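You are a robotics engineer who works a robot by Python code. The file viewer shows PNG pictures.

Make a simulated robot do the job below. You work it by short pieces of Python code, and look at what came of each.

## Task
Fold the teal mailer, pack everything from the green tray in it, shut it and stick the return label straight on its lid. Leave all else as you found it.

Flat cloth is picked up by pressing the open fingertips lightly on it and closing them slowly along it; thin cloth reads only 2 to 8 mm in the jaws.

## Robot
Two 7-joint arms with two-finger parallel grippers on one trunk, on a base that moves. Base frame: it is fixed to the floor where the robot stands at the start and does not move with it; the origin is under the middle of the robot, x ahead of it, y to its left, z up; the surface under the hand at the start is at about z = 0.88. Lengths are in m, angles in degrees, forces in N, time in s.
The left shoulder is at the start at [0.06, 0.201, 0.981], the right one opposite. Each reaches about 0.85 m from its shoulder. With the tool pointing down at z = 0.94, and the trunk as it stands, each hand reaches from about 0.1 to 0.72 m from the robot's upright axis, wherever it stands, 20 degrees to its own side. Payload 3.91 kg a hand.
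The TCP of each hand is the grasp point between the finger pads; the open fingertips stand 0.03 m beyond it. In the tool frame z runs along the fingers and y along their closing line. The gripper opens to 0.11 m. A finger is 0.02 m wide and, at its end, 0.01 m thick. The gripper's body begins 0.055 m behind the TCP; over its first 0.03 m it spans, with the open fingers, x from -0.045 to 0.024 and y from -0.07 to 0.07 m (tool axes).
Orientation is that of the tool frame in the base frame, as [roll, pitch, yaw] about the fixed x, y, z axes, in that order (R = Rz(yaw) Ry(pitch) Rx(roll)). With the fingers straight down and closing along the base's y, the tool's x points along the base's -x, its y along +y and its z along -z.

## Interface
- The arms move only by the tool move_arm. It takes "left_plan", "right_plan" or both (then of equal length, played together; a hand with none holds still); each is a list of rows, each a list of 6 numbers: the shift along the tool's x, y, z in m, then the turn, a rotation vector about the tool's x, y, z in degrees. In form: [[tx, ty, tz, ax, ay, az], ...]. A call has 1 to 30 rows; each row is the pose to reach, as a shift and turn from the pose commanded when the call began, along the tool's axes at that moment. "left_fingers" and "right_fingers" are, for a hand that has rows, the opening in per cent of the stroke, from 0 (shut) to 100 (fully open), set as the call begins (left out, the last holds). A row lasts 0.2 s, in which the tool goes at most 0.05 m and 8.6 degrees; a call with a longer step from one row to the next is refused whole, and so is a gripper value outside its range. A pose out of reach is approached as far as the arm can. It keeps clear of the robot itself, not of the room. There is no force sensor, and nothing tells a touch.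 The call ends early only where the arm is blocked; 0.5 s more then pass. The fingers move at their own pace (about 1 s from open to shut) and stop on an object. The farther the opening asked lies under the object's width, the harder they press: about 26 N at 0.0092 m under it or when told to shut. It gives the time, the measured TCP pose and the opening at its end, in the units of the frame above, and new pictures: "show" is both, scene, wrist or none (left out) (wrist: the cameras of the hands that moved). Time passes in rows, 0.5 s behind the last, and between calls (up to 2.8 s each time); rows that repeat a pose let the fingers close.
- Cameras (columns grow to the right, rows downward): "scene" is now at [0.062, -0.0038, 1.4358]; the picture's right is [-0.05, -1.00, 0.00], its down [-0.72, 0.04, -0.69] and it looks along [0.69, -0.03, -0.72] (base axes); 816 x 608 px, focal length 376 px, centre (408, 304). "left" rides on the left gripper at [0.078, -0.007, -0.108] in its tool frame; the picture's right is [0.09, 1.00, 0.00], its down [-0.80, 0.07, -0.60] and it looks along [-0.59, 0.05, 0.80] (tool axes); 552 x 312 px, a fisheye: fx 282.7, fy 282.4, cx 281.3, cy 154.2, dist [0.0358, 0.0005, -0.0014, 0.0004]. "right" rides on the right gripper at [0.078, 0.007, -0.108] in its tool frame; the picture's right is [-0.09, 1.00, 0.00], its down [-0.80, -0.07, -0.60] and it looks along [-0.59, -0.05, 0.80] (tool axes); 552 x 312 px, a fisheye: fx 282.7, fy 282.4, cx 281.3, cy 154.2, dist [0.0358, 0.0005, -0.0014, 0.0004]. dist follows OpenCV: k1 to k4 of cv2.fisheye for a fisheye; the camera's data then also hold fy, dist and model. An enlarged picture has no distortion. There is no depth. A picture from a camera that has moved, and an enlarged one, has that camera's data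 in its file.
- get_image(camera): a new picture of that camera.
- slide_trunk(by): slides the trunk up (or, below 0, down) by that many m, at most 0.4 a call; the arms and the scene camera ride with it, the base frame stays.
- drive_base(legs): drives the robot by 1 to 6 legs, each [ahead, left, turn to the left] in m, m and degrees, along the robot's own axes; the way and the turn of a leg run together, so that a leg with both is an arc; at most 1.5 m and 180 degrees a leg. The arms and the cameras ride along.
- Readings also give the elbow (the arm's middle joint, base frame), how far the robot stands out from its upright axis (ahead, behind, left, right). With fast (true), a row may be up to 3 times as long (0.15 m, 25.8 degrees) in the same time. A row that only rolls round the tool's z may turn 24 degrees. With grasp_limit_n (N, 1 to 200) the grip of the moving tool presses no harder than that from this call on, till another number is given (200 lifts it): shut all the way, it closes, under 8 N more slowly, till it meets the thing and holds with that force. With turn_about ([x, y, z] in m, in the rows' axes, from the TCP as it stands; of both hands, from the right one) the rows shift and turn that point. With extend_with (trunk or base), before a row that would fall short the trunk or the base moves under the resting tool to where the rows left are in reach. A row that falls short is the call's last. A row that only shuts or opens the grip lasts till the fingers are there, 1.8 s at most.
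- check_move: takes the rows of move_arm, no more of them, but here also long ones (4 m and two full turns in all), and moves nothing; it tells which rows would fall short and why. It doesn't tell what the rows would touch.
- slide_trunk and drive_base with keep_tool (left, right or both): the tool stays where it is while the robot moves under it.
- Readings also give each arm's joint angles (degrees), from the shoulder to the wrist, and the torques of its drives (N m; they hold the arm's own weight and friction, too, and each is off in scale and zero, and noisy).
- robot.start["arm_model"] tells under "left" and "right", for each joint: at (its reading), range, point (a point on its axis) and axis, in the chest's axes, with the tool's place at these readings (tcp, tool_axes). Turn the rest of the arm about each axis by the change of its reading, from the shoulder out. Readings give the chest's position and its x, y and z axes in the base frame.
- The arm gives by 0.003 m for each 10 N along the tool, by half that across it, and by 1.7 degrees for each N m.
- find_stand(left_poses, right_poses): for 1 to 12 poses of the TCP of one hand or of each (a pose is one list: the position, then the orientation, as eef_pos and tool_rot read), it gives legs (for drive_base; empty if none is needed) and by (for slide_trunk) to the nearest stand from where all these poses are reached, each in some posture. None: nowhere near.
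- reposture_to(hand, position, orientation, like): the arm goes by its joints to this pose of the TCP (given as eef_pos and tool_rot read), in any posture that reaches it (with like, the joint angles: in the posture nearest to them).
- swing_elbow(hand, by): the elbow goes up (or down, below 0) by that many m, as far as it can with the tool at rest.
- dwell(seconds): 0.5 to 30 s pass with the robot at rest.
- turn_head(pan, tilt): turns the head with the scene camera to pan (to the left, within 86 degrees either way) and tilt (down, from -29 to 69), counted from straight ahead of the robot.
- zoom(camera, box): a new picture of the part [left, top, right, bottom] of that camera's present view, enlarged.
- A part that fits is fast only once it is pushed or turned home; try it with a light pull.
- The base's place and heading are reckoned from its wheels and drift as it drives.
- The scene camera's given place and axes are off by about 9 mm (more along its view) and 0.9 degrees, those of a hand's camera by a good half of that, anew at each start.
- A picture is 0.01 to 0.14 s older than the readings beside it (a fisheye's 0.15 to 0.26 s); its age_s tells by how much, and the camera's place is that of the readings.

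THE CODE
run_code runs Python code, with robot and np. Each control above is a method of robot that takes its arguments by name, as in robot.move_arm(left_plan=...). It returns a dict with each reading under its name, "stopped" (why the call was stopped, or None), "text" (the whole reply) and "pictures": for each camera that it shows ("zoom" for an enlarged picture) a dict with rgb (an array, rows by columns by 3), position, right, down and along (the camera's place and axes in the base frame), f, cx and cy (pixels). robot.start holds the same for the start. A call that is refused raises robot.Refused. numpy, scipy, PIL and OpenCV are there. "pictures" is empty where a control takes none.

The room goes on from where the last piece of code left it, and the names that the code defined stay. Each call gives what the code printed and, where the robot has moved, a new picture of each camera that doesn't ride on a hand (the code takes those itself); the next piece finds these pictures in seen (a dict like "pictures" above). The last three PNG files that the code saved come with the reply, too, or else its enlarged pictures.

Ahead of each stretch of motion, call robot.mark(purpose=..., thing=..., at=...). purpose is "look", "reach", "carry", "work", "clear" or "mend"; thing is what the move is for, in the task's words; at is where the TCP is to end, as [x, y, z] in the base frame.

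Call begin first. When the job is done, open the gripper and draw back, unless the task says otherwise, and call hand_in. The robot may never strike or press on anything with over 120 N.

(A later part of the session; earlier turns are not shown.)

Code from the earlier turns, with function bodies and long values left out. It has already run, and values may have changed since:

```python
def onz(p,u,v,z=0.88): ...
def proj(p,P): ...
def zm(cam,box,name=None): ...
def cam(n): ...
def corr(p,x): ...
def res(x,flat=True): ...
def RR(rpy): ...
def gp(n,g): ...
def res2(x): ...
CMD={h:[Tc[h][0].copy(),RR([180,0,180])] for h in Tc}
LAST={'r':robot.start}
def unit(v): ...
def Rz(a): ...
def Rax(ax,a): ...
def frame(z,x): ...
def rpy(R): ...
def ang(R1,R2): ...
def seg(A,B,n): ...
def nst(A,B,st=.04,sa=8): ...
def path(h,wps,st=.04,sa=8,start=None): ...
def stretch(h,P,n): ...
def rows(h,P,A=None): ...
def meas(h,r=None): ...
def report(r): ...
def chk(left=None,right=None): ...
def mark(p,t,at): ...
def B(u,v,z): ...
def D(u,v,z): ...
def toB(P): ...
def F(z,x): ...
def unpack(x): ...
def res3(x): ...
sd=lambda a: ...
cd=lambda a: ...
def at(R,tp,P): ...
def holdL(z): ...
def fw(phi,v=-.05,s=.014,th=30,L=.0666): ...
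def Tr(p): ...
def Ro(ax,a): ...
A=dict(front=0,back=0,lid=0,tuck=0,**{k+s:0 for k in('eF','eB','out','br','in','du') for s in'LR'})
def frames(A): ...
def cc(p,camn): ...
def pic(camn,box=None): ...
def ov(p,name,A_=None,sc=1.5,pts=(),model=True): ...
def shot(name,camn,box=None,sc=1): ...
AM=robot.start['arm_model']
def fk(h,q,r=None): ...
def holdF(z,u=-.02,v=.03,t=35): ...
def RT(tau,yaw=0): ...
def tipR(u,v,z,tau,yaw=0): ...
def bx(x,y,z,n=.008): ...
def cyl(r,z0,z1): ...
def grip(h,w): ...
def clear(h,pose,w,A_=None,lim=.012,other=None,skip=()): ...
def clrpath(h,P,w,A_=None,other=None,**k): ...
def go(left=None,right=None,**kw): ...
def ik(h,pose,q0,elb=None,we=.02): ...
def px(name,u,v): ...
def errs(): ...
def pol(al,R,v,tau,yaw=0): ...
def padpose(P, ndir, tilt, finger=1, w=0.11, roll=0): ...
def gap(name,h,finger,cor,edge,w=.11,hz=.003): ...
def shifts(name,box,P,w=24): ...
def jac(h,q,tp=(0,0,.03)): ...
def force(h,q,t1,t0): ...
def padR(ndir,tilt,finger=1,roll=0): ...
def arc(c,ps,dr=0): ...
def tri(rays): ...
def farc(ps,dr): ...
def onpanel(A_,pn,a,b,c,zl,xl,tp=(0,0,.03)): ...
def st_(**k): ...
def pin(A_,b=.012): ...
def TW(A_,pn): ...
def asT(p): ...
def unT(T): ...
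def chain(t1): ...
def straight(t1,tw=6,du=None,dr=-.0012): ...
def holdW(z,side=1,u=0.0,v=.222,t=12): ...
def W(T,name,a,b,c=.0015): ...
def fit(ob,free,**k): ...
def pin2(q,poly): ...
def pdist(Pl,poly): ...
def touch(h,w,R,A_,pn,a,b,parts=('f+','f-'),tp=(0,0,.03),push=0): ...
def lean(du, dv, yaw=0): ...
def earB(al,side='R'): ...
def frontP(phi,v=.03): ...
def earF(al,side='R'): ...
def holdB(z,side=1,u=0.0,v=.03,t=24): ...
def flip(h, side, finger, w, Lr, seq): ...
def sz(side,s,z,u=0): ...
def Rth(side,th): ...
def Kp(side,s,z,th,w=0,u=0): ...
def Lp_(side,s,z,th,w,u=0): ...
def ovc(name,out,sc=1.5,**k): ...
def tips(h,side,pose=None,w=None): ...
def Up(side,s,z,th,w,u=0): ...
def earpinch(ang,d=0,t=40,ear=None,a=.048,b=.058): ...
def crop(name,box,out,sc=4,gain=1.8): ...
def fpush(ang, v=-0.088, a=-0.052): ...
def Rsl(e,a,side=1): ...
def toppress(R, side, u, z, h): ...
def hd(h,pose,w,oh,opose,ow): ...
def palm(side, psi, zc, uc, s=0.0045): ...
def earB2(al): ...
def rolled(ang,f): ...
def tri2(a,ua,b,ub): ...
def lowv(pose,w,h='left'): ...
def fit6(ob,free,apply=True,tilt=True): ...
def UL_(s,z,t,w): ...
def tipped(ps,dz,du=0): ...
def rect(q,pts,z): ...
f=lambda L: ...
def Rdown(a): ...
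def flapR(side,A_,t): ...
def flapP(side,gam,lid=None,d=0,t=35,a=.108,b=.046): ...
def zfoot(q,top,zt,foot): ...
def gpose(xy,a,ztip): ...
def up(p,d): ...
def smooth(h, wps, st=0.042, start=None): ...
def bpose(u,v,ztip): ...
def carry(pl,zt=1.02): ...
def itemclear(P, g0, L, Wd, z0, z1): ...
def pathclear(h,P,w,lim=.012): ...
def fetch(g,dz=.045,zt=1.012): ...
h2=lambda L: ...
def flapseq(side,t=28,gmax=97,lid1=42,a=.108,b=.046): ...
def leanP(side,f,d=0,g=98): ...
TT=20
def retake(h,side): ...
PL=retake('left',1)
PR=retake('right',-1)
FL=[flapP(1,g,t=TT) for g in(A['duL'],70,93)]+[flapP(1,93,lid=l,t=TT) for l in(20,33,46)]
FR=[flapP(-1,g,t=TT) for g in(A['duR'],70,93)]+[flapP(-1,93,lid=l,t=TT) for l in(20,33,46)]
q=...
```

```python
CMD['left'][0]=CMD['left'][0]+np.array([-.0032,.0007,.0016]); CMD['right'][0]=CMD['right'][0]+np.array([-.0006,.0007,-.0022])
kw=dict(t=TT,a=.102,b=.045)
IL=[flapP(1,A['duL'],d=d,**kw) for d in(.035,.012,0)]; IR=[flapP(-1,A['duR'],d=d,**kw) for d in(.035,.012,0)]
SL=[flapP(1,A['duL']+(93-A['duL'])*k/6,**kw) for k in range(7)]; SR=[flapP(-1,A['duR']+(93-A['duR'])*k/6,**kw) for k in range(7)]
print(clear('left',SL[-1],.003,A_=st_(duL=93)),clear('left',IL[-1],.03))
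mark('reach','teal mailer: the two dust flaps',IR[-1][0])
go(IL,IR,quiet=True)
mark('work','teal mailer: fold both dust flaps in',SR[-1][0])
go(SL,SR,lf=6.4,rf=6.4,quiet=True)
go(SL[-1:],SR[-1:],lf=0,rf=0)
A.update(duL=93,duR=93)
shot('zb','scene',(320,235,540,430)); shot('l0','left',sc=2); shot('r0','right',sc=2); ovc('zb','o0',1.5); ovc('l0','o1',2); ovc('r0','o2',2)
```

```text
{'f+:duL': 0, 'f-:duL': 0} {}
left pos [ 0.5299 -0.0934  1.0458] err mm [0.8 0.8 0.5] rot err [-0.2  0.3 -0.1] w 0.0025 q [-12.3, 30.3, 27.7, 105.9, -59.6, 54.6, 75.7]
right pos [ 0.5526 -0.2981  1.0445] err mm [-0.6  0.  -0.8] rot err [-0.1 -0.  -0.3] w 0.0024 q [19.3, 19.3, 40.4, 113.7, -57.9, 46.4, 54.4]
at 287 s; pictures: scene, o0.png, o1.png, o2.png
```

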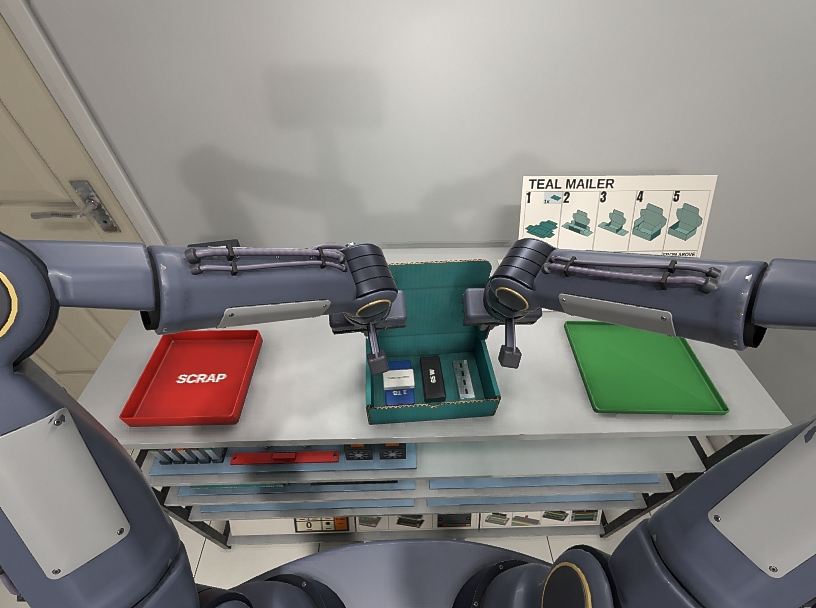

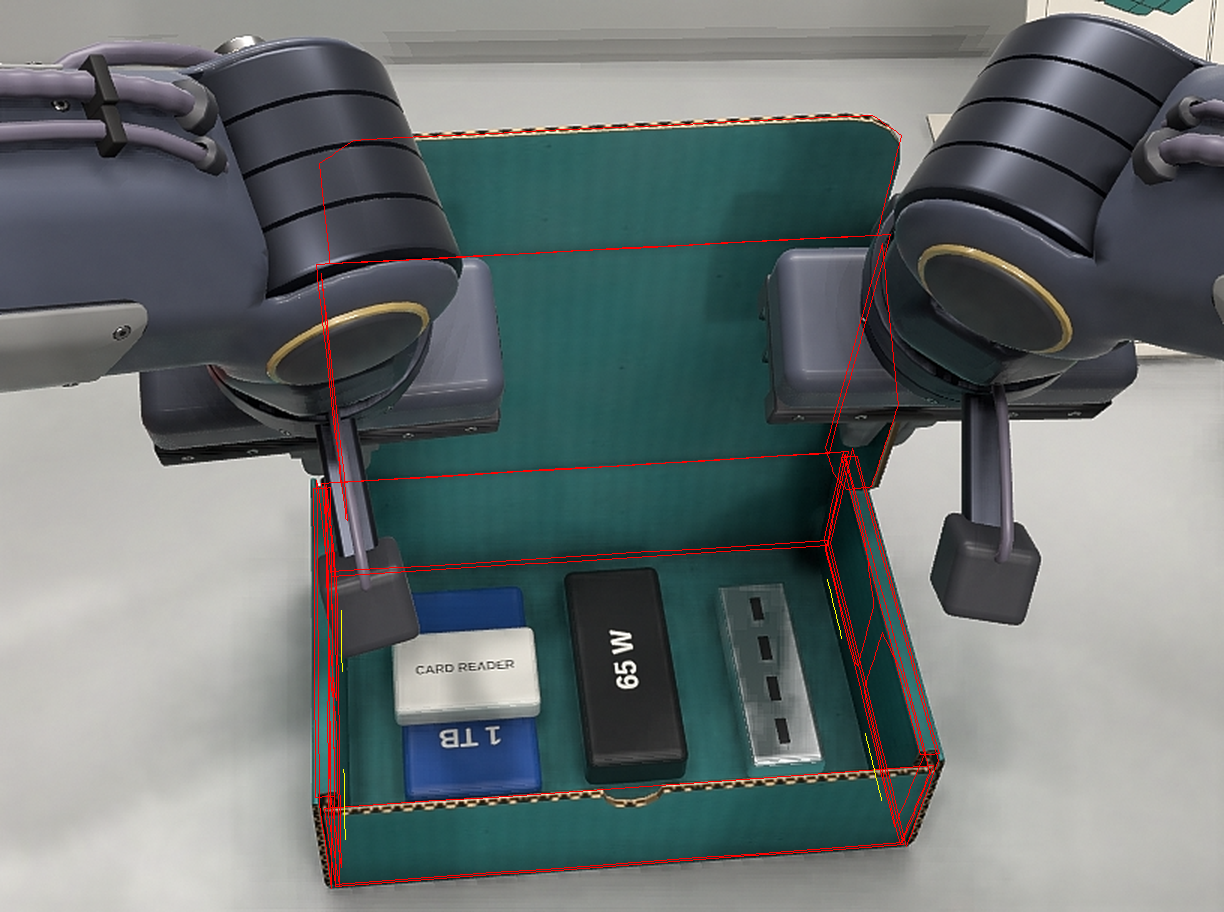

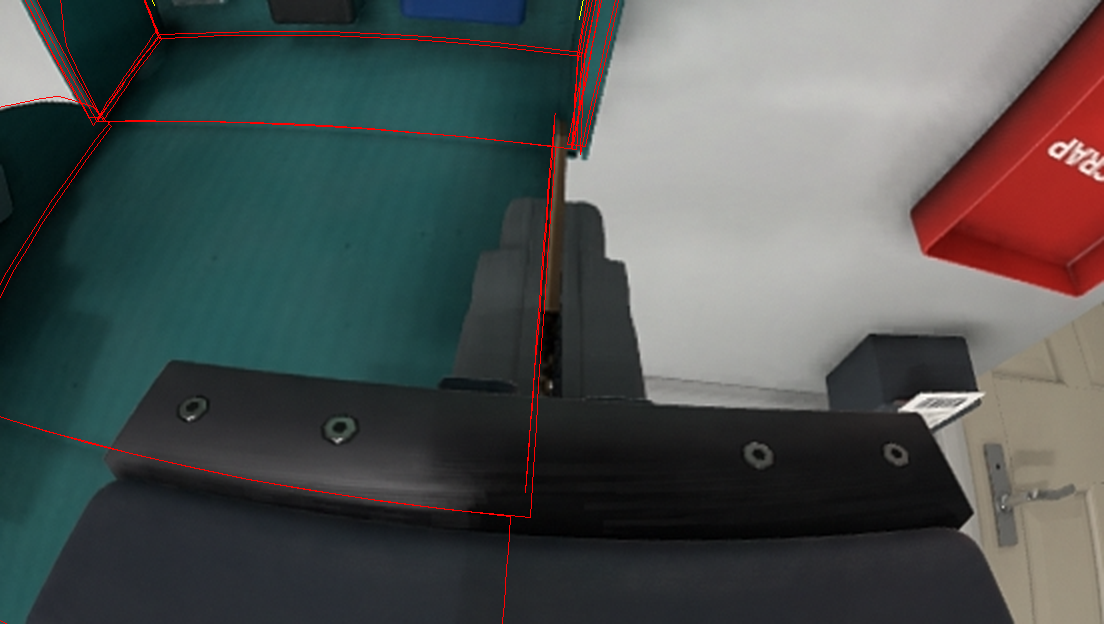

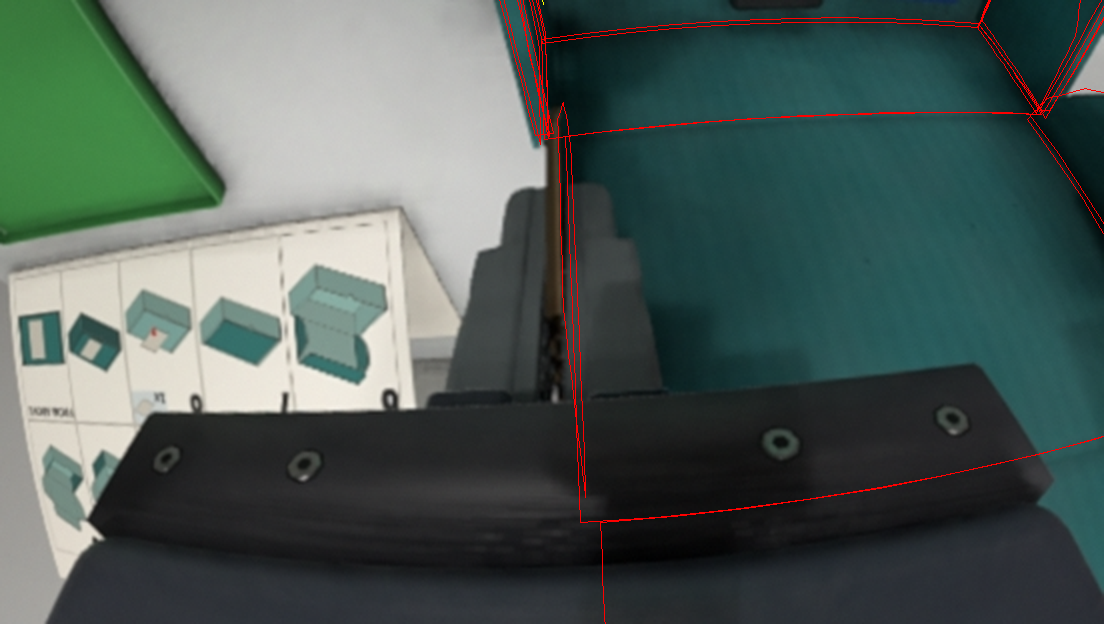

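```python
hinge=(TW(A,'lid')@np.array([0,0,0,1]))[:3]; cL=tuple(CMD['left']); cR=tuple(CMD['right']); l0_=A['lid']
def about(c,ang,dz=0): 
    Q=Rax(D(0,1,0),-ang); return (hinge+Q@(c[0]-hinge)+np.array([0,0,dz]),Q@c[1])
print(np.round(toB(about(cL,20)[0]),3),np.round(toB(flapP(1,93,lid=l0_+20,**kw)[0]),3))
an=[4,9,15,20]
mark('work','teal mailer: lean the lid so the dust flaps go inside',about(cR,42)[0])
go([about(cL,a) for a in an],[about(cR,a) for a in an])
A['lid']=l0_+20
shot('zb','scene',(320,235,540,430)); shot('l0','left',sc=2); shot('r0','right',sc=2); ovc('zb','o0',1.5); ovc('l0','o1',2); ovc('r0','o2',2)
```

```text
[-0.008  0.103  0.141] [-0.008  0.103  0.141]
left pos [ 0.5002 -0.0992  1.0217] err mm [ 1.  -1.4  0.7] rot err [-0.1  0.3 -0.5] w 0.0026 q [-22.0, 29.4, 21.0, 124.9, -95.8, 50.7, 116.8]
right pos [ 0.5219 -0.3028  1.0213] err mm [-1.4 -1.2  0.3] rot err [-0.1 -0.2 -0.1] w 0.0024 q [18.3, 14.5, 35.5, 135.0, -110.2, 33.7, 106.5]
at 288 s; pictures: scene, o0.png, o1.png, o2.png
```

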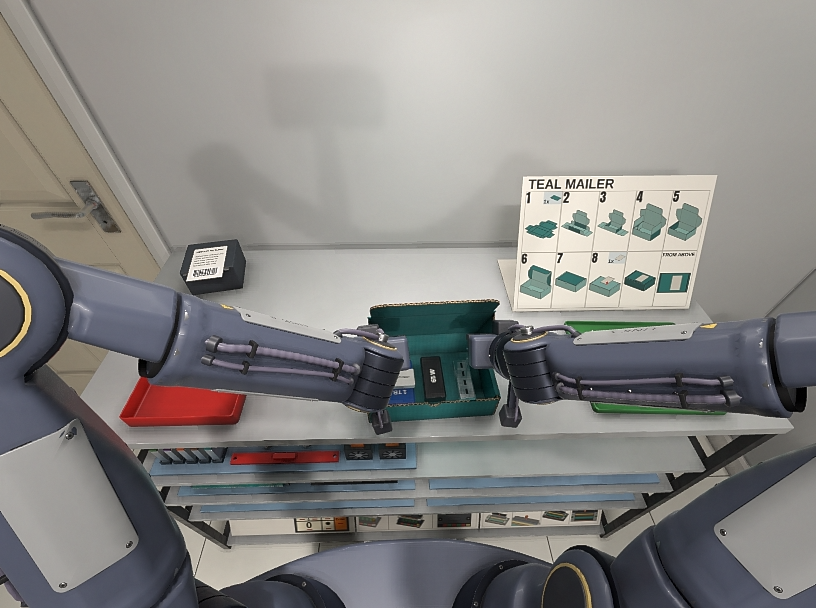

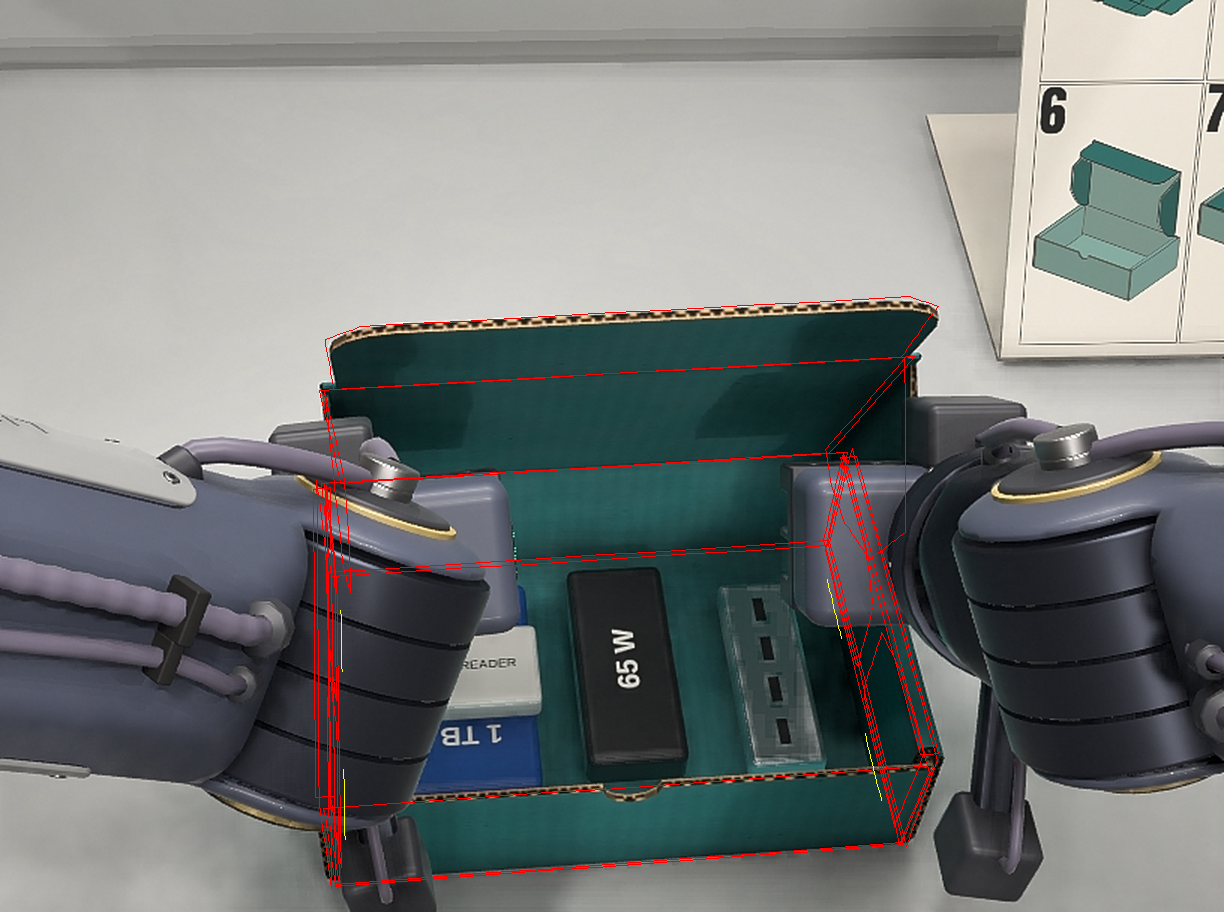

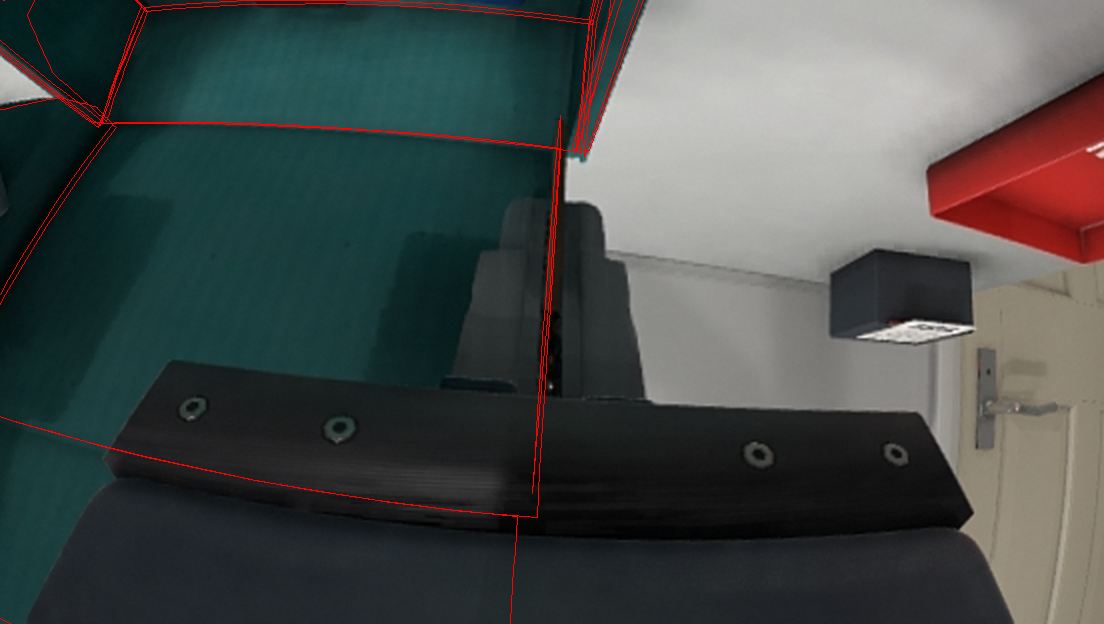

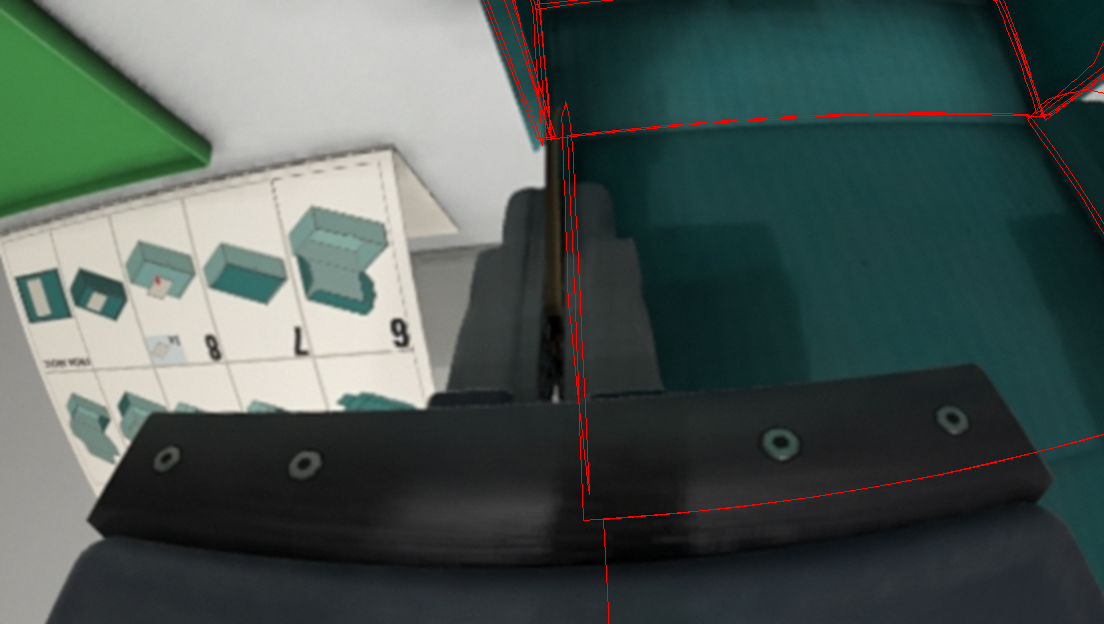

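```python
print(A)
print(hinge, cL[0], cR[0], l0_)
shot('s0','scene',sc=1.3)
shot('l0','left',sc=2)
shot('r0','right',sc=2)
```

```text
{'front': 87.76466057924567, 'back': 89.09054668888338, 'lid': 26.108259933395647, 'tuck': -2.756244762106562, 'eFL': 90, 'eFR': 90, 'eBL': 90, 'eBR': 90, 'outL': 90, 'outR': 90, 'brL': 89, 'brR': 89, 'inL': 91, 'inR': 91, 'duL': 93, 'duR': 93}
[ 0.5947 -0.1898  0.9478] [ 0.5291 -0.0942  1.0453] [ 0.5532 -0.2981  1.0453] 6.108259933395646
at 288 s; pictures: s0.png, l0.png, r0.png
```

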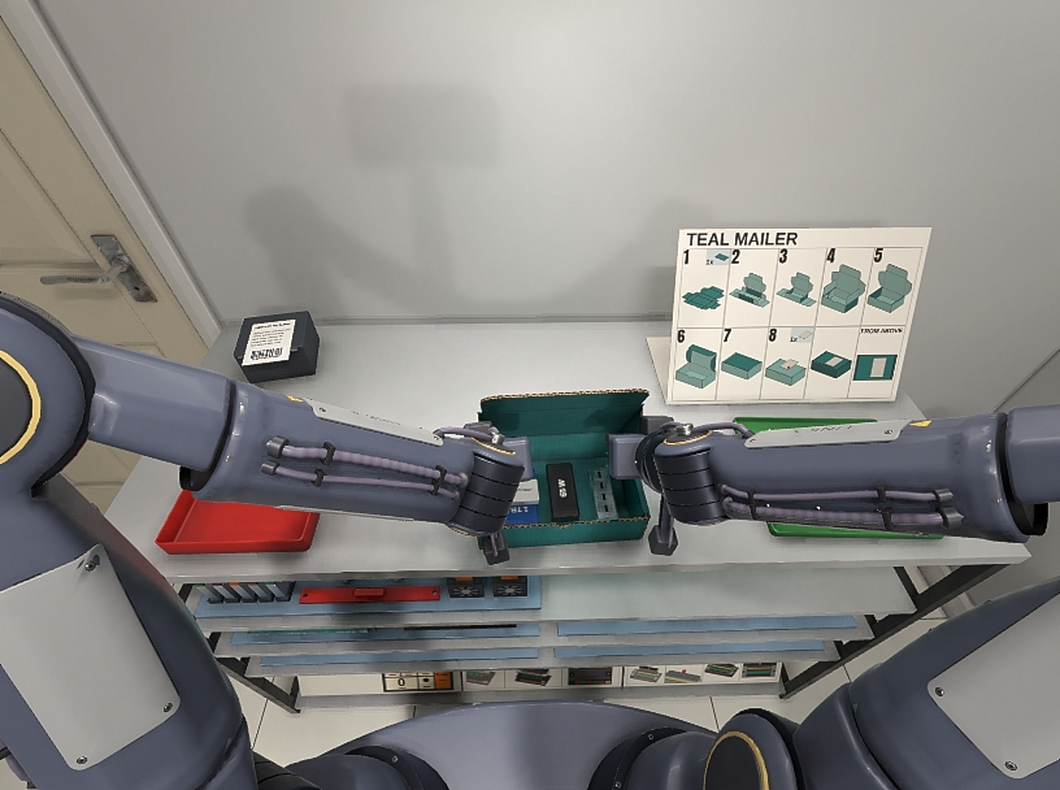

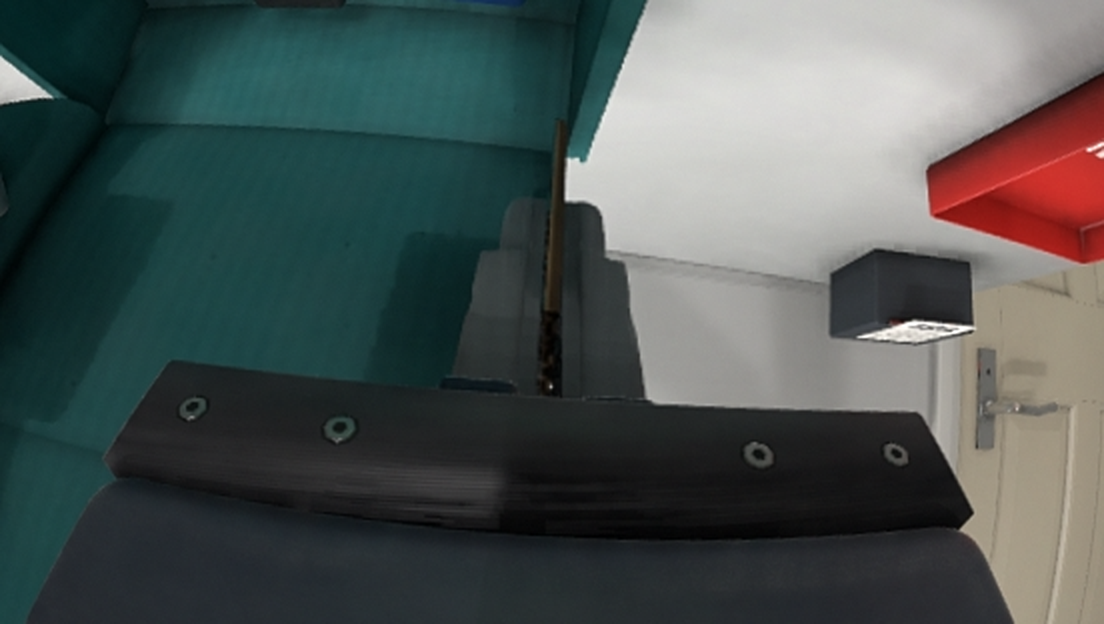

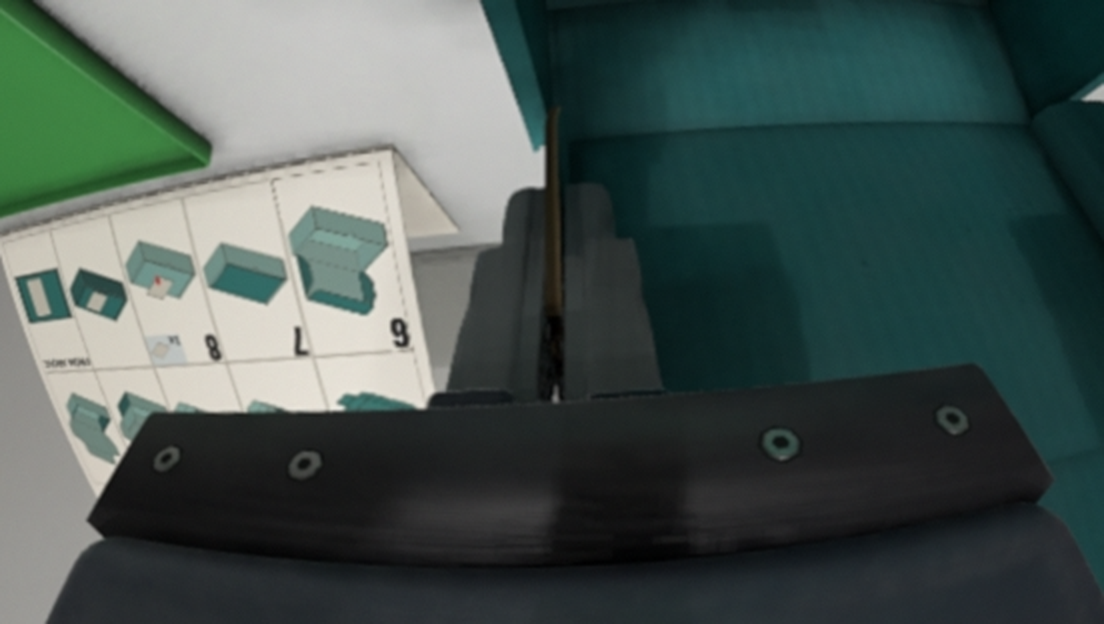

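```python
angs=(26,32,38,42)
PL_=[about(cL,a) for a in angs]; PR_=[about(cR,a) for a in angs]
chk(PL_,PR_)
for a,pl,pr in zip(angs,PL_,PR_):
    A_=st_(lid=l0_+a)
    print(a,clear('left',pl,.003,A_=A_,lim=.02),clear('right',pr,.003,A_=A_,lim=.02))
print(LAST['r'].keys())
qL=np.array(LAST['r']['left_joint angles']) if 'left_joint angles' in LAST['r'] else None
print(qL)
```

```text
every row is in reach
26 {'f+:duL': 0, 'f-:duL': 0, 'body:tuck': 18} {'f+:duR': 0, 'f-:duR': 0, 'body:tuck': 18}
32 {'f+:duL': 0, 'f-:duL': 0, 'body:tuck': 18} {'f+:duR': 0, 'f-:duR': 0, 'body:tuck': 18}
38 {'f+:outL': 19, 'f+:brL': 17, 'f+:inL': 19, 'f+:duL': 0, 'f-:brL': 20, 'f-:duL': 0, 'body:tuck': 18} {'f+:brR': 20, 'f+:duR': 0, 'f-:outR': 19, 'f-:brR': 17, 'f-:inR': 19, 'f-:duR': 0, 'body:tuck': 18}
42 {'f+:outL': 13, 'f+:brL': 12, 'f+:inL': 13, 'f+:duL': 0, 'f-:outL': 19, 'f-:brL': 15, 'f-:inL': 15, 'f-:duL': 0, 'body:tuck': 18} {'f+:outR': 19, 'f+:brR': 15, 'f+:inR': 15, 'f+:duR': 0, 'f-:outR': 13, 'f-:brR': 12, 'f-:inR': 13, 'f-:duR': 0, 'body:tuck': 18}
dict_keys(['stopped', 'text', 'time_s', 'left_eef_pos', 'left_tool_rot', 'left_grip_width', 'left_joint angles', 'left_joint torques', 'left_elbow', 'right_eef_pos', 'right_tool_rot', 'right_grip_width', 'right_joint angles', 'right_joint torques', 'right_elbow', "left joints allow a turn about the tool's z of", "right joints allow a turn about the tool's z of", 'trunk travel left (down, up)', 'robot x, y, heading', 'stands out', 'chest position', 'chest axes', 'head pan, tilt', 'pictures'])
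[-22.   29.4  21.  124.9 -95.8  50.7 116.8]
at 288 s; pictures: scene
```

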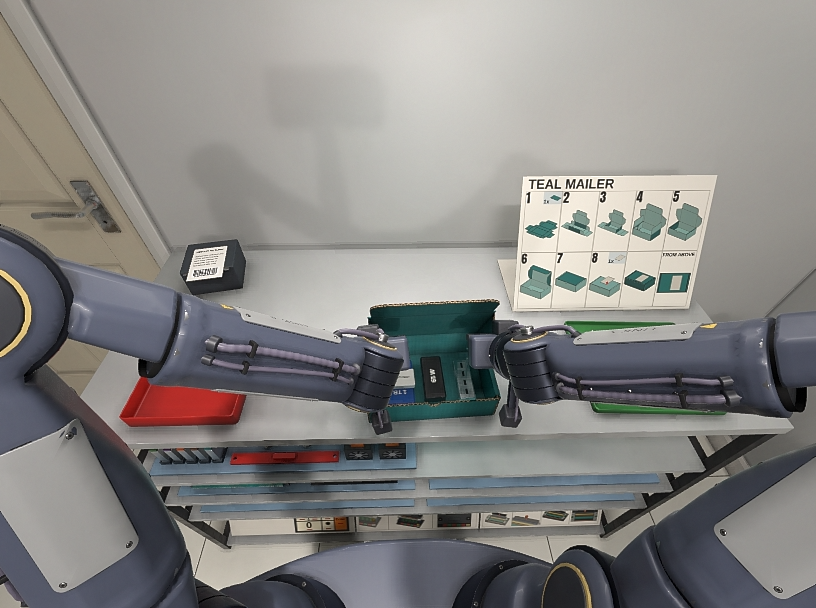

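```python
def tuckP(gam,lid,t=0,a=.04,b=.086,d=0,side=1):
    T=TW(st_(tuck=gam,lid=lid),'tuck'); e,vv=T[:3,0],T[:3,1]
    R=frame(-side*vv*np.cos(np.radians(t))+e*np.sin(np.radians(t)),-e)
    return ((T@np.array([a,side*b,0,1]))[:3]-(.03+d)*R[:,2],R)
q0=np.array(LAST['r']['left_joint angles'])
for t in (0,15,30):
    print('tilt',t); q=q0.copy()
    for gam,lid in((-3,50),(20,50),(45,50),(70,50),(90,50),(100,50),(100,60),(100,68),(100,74)):
        P=tuckP(gam,lid,t=t,a=.04+t*.0002)
        q,e,pts=ik('left',P,q)
        c=clear('left',P,.003,A_=st_(tuck=gam,lid=lid,duL=90,duR=90),lim=.008)
        c={k:v for k,v in c.items() if not k.endswith(':tuck')}
        print(gam,lid,np.round(q),round(e,4),'elb',np.round(pts[3],2),'wr',np.round(pts[5],3),c)
```

```text
tilt 0
-3 50 [-117.  -66. -106.  121. -164.  -34.   27.] 0.0 elb [0.22 0.35 1.12] wr [0.42  0.113 1.07 ] {}
20 50 [-116.  -67. -108.  123. -164.  -33.    1.] 0.0 elb [0.22 0.35 1.11] wr [0.412 0.112 1.056] {}
45 50 [-116.  -68. -111.  123. -164.  -33.  -27.] 0.0 elb [0.22 0.35 1.11] wr [0.409 0.111 1.039] {}
70 50 [-117.  -70. -114.  121. -164.  -34.  -55.] 0.0 elb [0.23 0.35 1.1 ] wr [0.414 0.112 1.023] {}
90 50 [-118.  -71. -116.  119. -164.  -35.  -76.] 0.0 elb [0.23 0.35 1.09] wr [0.423 0.113 1.012] {'f-:duL': 0}
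100 50 [-119.  -71. -116.  118. -164.  -36.  -86.] 0.0 elb [0.24 0.35 1.09] wr [0.429 0.114 1.008] {'f-:duL': 0}
100 60 [-118.  -73. -120.  118. -164.  -35. -101.] 0.0 elb [0.24 0.35 1.08] wr [0.42  0.113 0.984] {'f-:duL': 0}
100 68 [-118.  -75. -123.  118. -164.  -36. -112.] 0.0 elb [0.24 0.35 1.07] wr [0.416 0.112 0.965] {'f+:outL': 6, 'f+:brL': 4, 'f+:inL': 6, 'f-:eFL': 7, 'f-:outL': 2, 'f-:brL': 0, 'f-:inL': 2, 'f-:duL': 0}
100 74 [-119.  -76. -125.  117. -164.  -36. -120.] 0.0 elb [0.24 0.35 1.06] wr [0.415 0.112 0.95 ] {'f+:front': 0, 'f+:eFL': 1, 'f+:outL': 0, 'f+:brL': 0, 'f+:inL': 0, 'f-:eFL': 1, 'f-:outL': 0, 'f-:brL': 0, 'f-:inL': 0, 'f-:duL': 0}
tilt 15
-3 50 [-122.  -74. -110.  112. -164.  -50.   23.] 0.0 elb [0.26 0.34 1.07] wr [0.463 0.11  1.03 ] {}
20 50 [-124.  -70. -113.  111. -164.  -52.   -0.] 0.0 elb [0.26 0.34 1.1 ] wr [0.466 0.11  1.036] {}
45 50 [-127.  -64. -117.  111. -164.  -53.  -26.] 0.0 elb [0.27 0.33 1.14] wr [0.468 0.11  1.043] {}
70 50 [-128.  -60. -121.  112. -164.  -50.  -50.] 0.0 elb [0.27 0.32 1.17] wr [0.465 0.11  1.051] {}
90 50 [-129.  -57. -122.  113. -164.  -46.  -70.] 0.0003 elb [0.27 0.32 1.18] wr [0.461 0.11  1.055] {'f-:duL': 1}
100 50 [-129.  -57. -122.  114. -164.  -43.  -80.] 0.0003 elb [0.26 0.32 1.18] wr [0.459 0.11  1.057] {'f-:duL': 0}
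100 60 [-128.  -58. -124.  117. -164.  -38.  -93.] 0.0 elb [0.26 0.32 1.17] wr [0.442 0.107 1.038] {'f-:duL': 0}
100 68 [-127.  -60. -126.  118. -164.  -34. -104.] 0.0 elb [0.26 0.33 1.16] wr [0.43  0.106 1.021] {'f+:front': 6, 'f+:brL': 7, 'f-:outL': 6, 'f-:brL': 3, 'f-:inL': 4, 'f-:duL': 0}
100 74 [-126.  -62. -127.  119. -164.  -32. -112.] 0.0 elb [0.26 0.33 1.15] wr [0.423 0.105 1.007] {'f+:front': 0, 'f+:eFL': 0, 'f+:outL': 0, 'f+:brL': 0, 'f+:inL': 0, 'f-:eFL': 0, 'f-:outL': 0, 'f-:brL': 0, 'f-:inL': 0, 'f-:duL': 0}
tilt 30
-3 50 [-128.  -83. -112.  103. -164.  -65.   21.] 0.0 elb [0.29 0.32 1.03] wr [0.504 0.091 0.993] {}
20 50 [-129.  -74. -116.  104. -164.  -67.   -1.] 0.0092 elb [0.29 0.32 1.09] wr [0.502 0.102 1.014] {}
45 50 [-129.  -64. -119.  107. -164.  -64.  -25.] 0.0197 elb [0.28 0.32 1.14] wr [0.486 0.114 1.041] {}
70 50 [-129.  -55. -122.  111. -164.  -57.  -49.] 0.0251 elb [0.26 0.32 1.19] wr [0.467 0.119 1.068] {'f-:duL': 8}
90 50 [-129.  -49. -122.  115. -164.  -49.  -68.] 0.0256 elb [0.25 0.31 1.22] wr [0.452 0.117 1.085] {'f-:duL': 0}
100 50 [-129.  -47. -123.  116. -164.  -44.  -77.] 0.0247 elb [0.24 0.31 1.23] wr [0.445 0.115 1.092] {'f-:duL': 0}
100 60 [-129.  -47. -125.  120. -164.  -37.  -89.] 0.0205 elb [0.24 0.31 1.23] wr [0.427 0.108 1.077] {'f-:duL': 0}
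100 68 [-129.  -49. -127.  123. -164.  -31.  -99.] 0.0173 elb [0.25 0.31 1.23] wr [0.415 0.103 1.062] {'f+:front': 4, 'f-:brL': 5, 'f-:inL': 7, 'f-:duL': 0}
100 74 [-129.  -50. -128.  124. -164.  -26. -107.] 0.0148 elb [0.25 0.31 1.22] wr [0.407 0.099 1.049] {'f+:front': 0, 'f+:eFL': 3, 'f+:outL': 1, 'f+:brL': 0, 'f+:inL': 0, 'f-:eFL': 1, 'f-:outL': 0, 'f-:brL': 0, 'f-:inL': 0, 'f-:duL': 0}
at 288 s; pictures: none, as the robot has not moved
```

```python
rng=np.random.default_rng(0)
lo,hi=np.array(AM['left']['range']).T
for t in (10,):
  for gam,lid in((-3,50),(100,50),(100,70)):
    P=tuckP(gam,lid,t=t); sols=[]
    for elb in ([.22,.33,1.12],[.2,.3,1.25],[.25,.32,1.0]):
        for k in range(8):
            q,e,pts=ik('left',P,rng.uniform(lo*.8,hi*.8),elb=np.array(elb),we=.002)
            if e<.001 and not any(np.abs(q-s).max()<8 for s in sols): sols.append(q); print(gam,lid,np.round(q),'elb',np.round(pts[3],2))
print(LAST['r']['left_elbow'])
```

```text
-3 50 [  58.   67.   67.  115.   24.   46. -163.] elb [0.25 0.34 1.12]
-3 50 [  58.   67.   67.  115. -156.  -46.   17.] elb [0.25 0.34 1.12]
-3 50 [  44.   50.   45.  115. -130.  -60.   -5.] elb [0.27 0.29 1.22]
-3 50 [  54.   61.   60.  115.   34.   50. -172.] elb [0.26 0.33 1.16]
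-3 50 [ 41.  48.  40. 115.  53.  63. 172.] elb [0.28 0.28 1.24]
-3 50 [-120.  -72. -109.  115. -164.  -45.   24.] elb [0.25 0.34 1.09]
-3 50 [  63.   87.   83.  115.  -11.   44. -132.] elb [0.24 0.34 1.  ]
-3 50 [ 64.  90.  85. 115. 164. -45.  53.] elb [0.24 0.33 0.98]
100 50 [ 58.  67.  67. 115.   3.  39. 110.] elb [0.25 0.34 1.12]
100 50 [  55.   61.   61.  115. -164.  -41.  -81.] elb [0.26 0.33 1.16]
100 50 [ 61.  77.  75. 115. 164. -41. -53.] elb [0.24 0.34 1.06]
100 50 [ 45.  50.  45. 115.  38.  47.  80.] elb [0.27 0.29 1.22]
100 50 [  45.   50.   45.  115. -142.  -47. -100.] elb [0.27 0.29 1.22]
100 50 [ 63.  87.  83. 115. -33.  45. 142.] elb [0.24 0.34 1.  ]
100 70 [ 58.  68.  58. 119.   9.  33.  77.] elb [0.25 0.34 1.11]
100 70 [  56.   65.   55.  119. -164.  -34. -109.] elb [0.25 0.34 1.13]
100 70 [-116.  -78. -112.  119.  164.  -34.  -80.] elb [0.23 0.35 1.05]
100 70 [-122.  -68. -122.  119.    9.   33.   77.] elb [0.25 0.34 1.11]
100 70 [ 64.  78.  68. 119. 164. -34. -80.] elb [0.23 0.35 1.05]
100 70 [  44.   53.   38.  119. -136.  -43. -133.] elb [0.28 0.3  1.21]
100 70 [ 44.  53.  38. 119.  44.  43.  47.] elb [0.28 0.3  1.21]
100 70 [ 66.  85.  74. 119. -32.  37. 113.] elb [0.22 0.34 1.  ]
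[0.261, 0.0882, 1.3781]
at 288 s; pictures: none, as the robot has not moved
```

```python
angs=(27,34,40,44)
PL_=[about(cL,a) for a in angs]; PR_=[about(cR,a) for a in angs]
r=robot.check_move(left_plan=rows('left',PL_),right_plan=rows('right',PR_)); print(r['text'])
if 'every row is in reach' in r['text']:
    mark('work','lid with its dust flaps',PL_[-1][0])
    go(PL_,PR_)
    A['lid']=l0_+44
    errs()
    shot('l1','left',sc=2); shot('r1','right',sc=2); shot('s1','scene',box=[320,270,560,450])
```

```text
every row is in reach
left pos [ 0.4781 -0.1015  0.9826] err mm [ 1.3 -1.1  2.2] rot err [-0.5  0.  -0.5] w 0.0026 q [-30.4, 49.3, 14.1, 137.2, -129.9, 82.9, 159.0]
right pos [ 0.4995 -0.3062  0.9815] err mm [-1.5 -1.9  1.1] rot err [-0.3 -0.2 -0.1] w 0.0025 q [34.0, 47.2, 44.0, 150.2, -164.8, 84.3, 131.5]
left cam err [ 1.3 -0.3  2.7] torq [-2.52, -9.15, 1.91, -0.31, 0.27, 0.06, 0.21]
right cam err [-2.5 -0.6  3.8] torq [-2.43, -11.09, 3.51, -1.34, -0.84, 0.85, -0.09]
at 290 s; pictures: scene, l1.png, r1.png, s1.png
```

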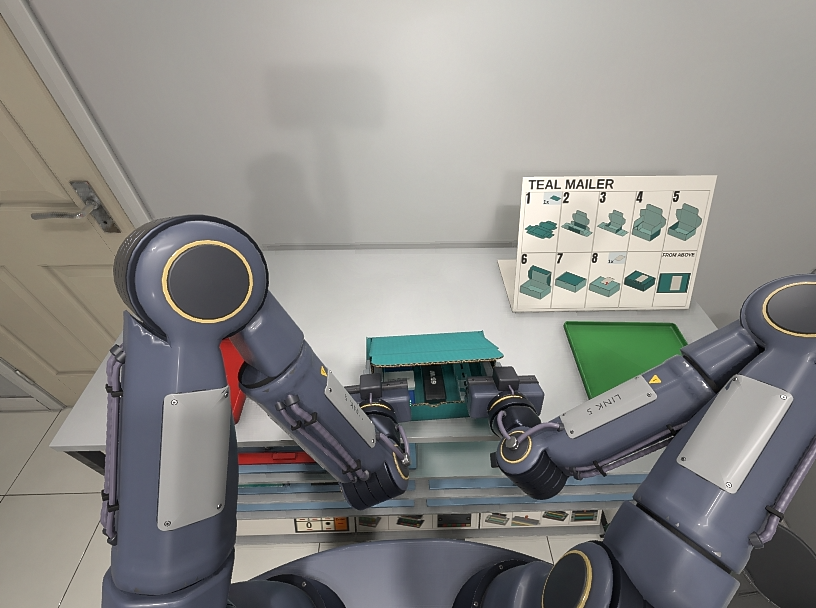

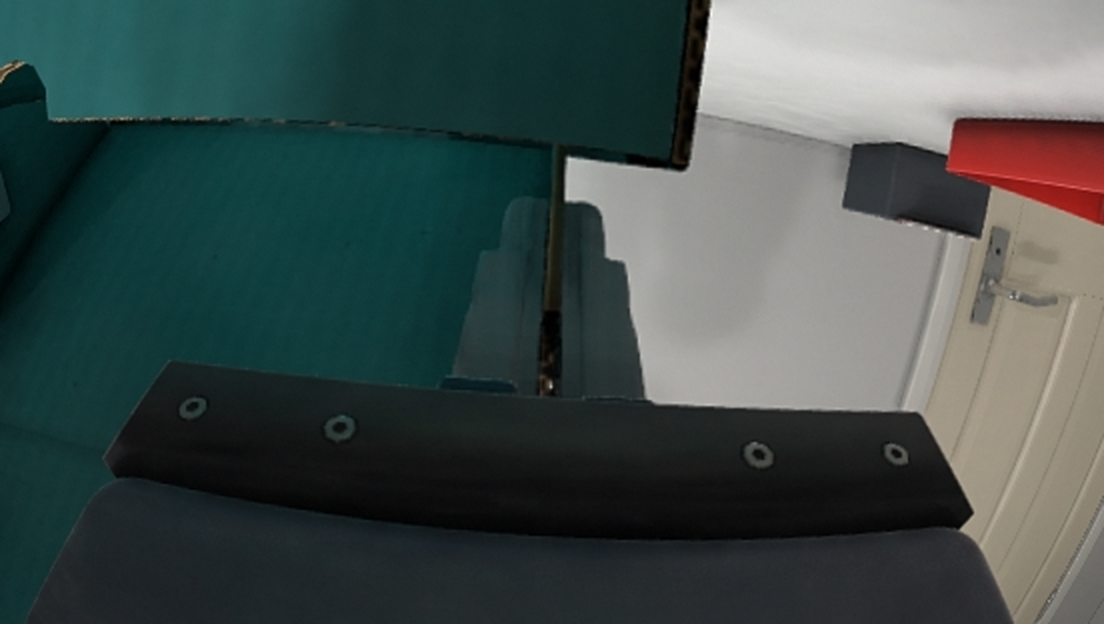

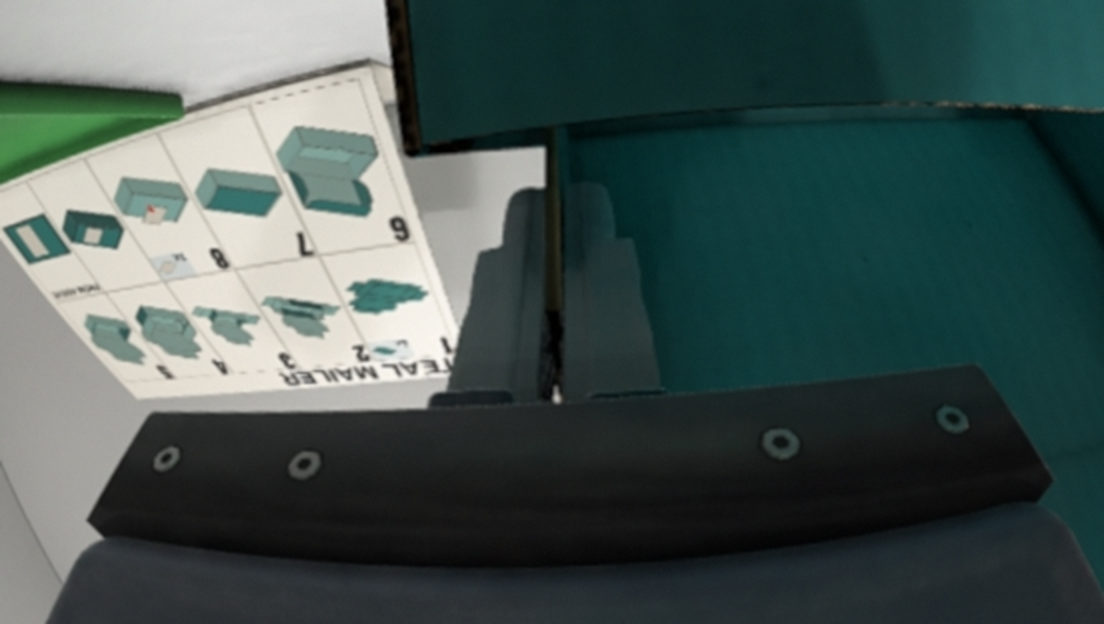

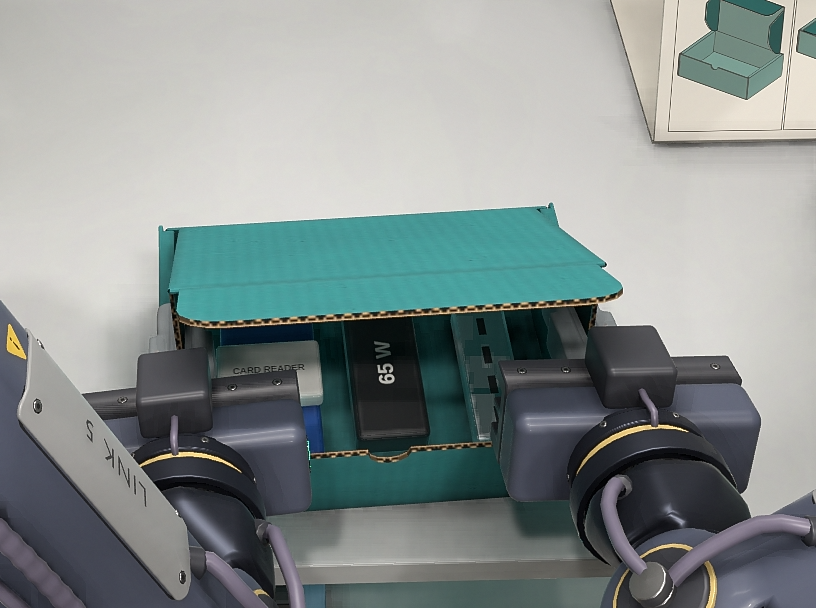

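```python
ovc('s1','o1',sc=1.5)
for h in ('left','right'):
    p,R=CMD[h]
    P=[(p-d*R[:,2],R) for d in (.02,.04,.055,.065)]
    r=robot.check_move(**{h+'_plan':rows(h,P)}); print(h,r['text'])
    for P_ in P: print(clear(h,P_,.016,lim=.012))
print(LAST['r']['stands out'],LAST['r']['trunk travel left (down, up)'])
```

```text
left every row is in reach
{'f+:duL': 6, 'f-:duL': 6}
{'f+:duL': 6, 'f-:duL': 6}
{'f+:duL': 9, 'f-:duL': 9}
{}
right right hand would fall short: row 1, 2, 3, 4 (row 1: joint 4, 5 at its end (1 is at the shoulder); short by 0.006 m and 0.0 degrees; the last pose is in reach with the trunk moved by -0.15 m; with extend_with the robot looks for a place from which the rows are in reach)
{'f+:duR': 7, 'f-:duR': 6}
{'f+:duR': 7, 'f-:duR': 6}
{'f+:duR': 9, 'f-:duR': 9}
{}
[0.449, 0.287, 0.296, 0.489] [-0.526, 0.064]
at 290 s; pictures: scene, o1.png
```

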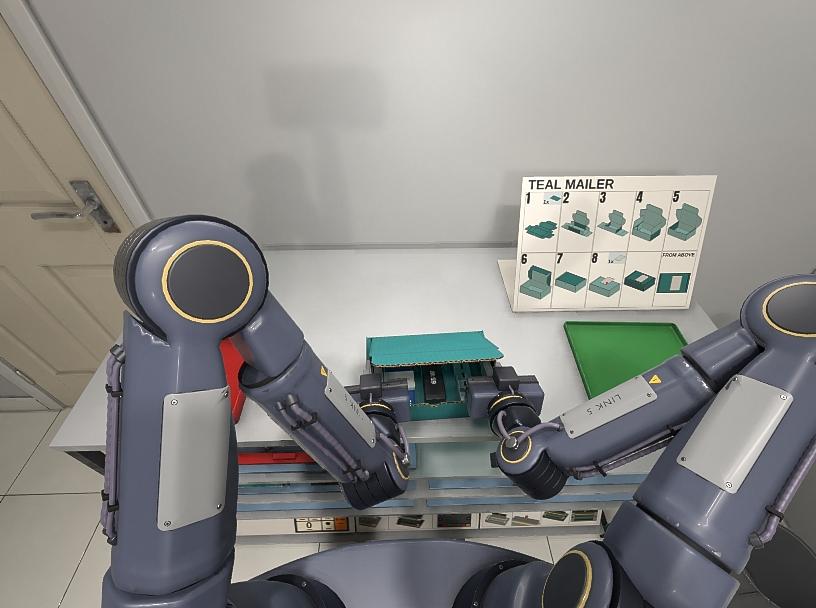

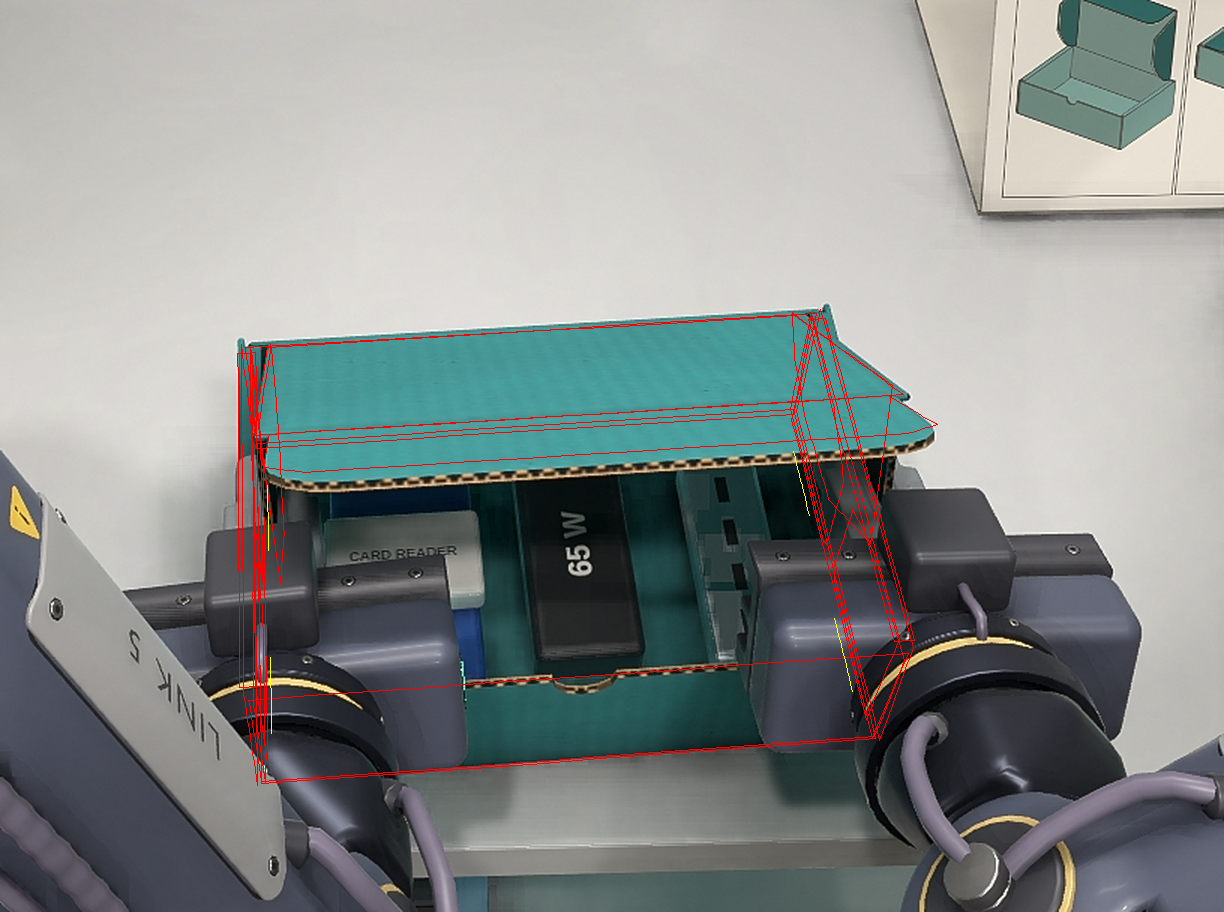

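```python
hd=np.radians(LAST['r']['robot x, y, heading'][2]); fw=np.array([np.cos(hd),np.sin(hd),0]); print(LAST['r']['robot x, y, heading'])
p,R=CMD['right']
r=robot.check_move(right_plan=rows('right',[(p+d*fw,R) for d in (.02,.04,.06,.08)])); print(r['text'])
p,R=CMD['left']
for d in (.0,.02,.04,.06,.08): print(d,clear('left',(p-d*D(1,0,0),R),.02,lim=.015))
print(robot.start['text'][:1500])
```

```text
[0.0684, -0.1751, 5.0]
every row is in reach
0.0 {'f+:outL': 10, 'f+:brL': 9, 'f+:inL': 10, 'f+:duL': 8, 'f-:duL': 8}
0.02 {'f+:outL': 10, 'f+:brL': 9, 'f+:inL': 10, 'f+:duL': 9, 'f-:duL': 8}
0.04 {'f+:outL': 10, 'f+:brL': 9, 'f+:inL': 10, 'f+:duL': 10, 'f-:duL': 7}
0.06 {'f+:front': 15, 'f+:eFL': 15, 'f+:outL': 10, 'f+:brL': 9, 'f+:inL': 10, 'f+:duL': 13, 'f-:duL': 10}
0.08 {'f+:front': 14, 'f-:front': 15}
time_s: 0.0
left_eef_pos: [0.4768, 0.2734, 1.1437]
left_tool_rot: [-180.0, 0.0, -180.0]
left_grip_width: 0.1101
left_joint angles: [-8.6, 19.2, -0.7, 61.3, -20.1, 101.6, 4.2]
left_joint torques: [-3.71, -9.98, 2.3, -5.8, 0.01, 0.02, 0.12]
left_elbow: [0.171, 0.2943, 1.2874]
right_eef_pos: [0.4368, -0.0875, 1.1036]
right_tool_rot: [-180.0, -0.1, 180.0]
right_grip_width: 0.1099
right_joint angles: [-37.8, 21.9, -10.8, 76.3, -13.7, 91.5, 28.2]
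right_joint torques: [-2.69, -9.16, 1.55, -7.39, -0.04, 0.03, -0.18]
right_elbow: [0.1618, -0.2353, 1.3033]
trunk travel left (down, up): [-0.425, 0.165]
robot x, y, heading: [-0.0021, 0.0011, -0.0]
stands out: [0.522, 0.287, 0.361, 0.308]
chest position: [0.0015, 0.0008, 0.9806]
chest axes: [[1.0, 0.0, -0.0018], [0.0, 1.0, -0.0004], [0.0018, 0.0004, 1.0]]
head pan, tilt: [-2.8, 45.9]
at 290 s; pictures: scene
```

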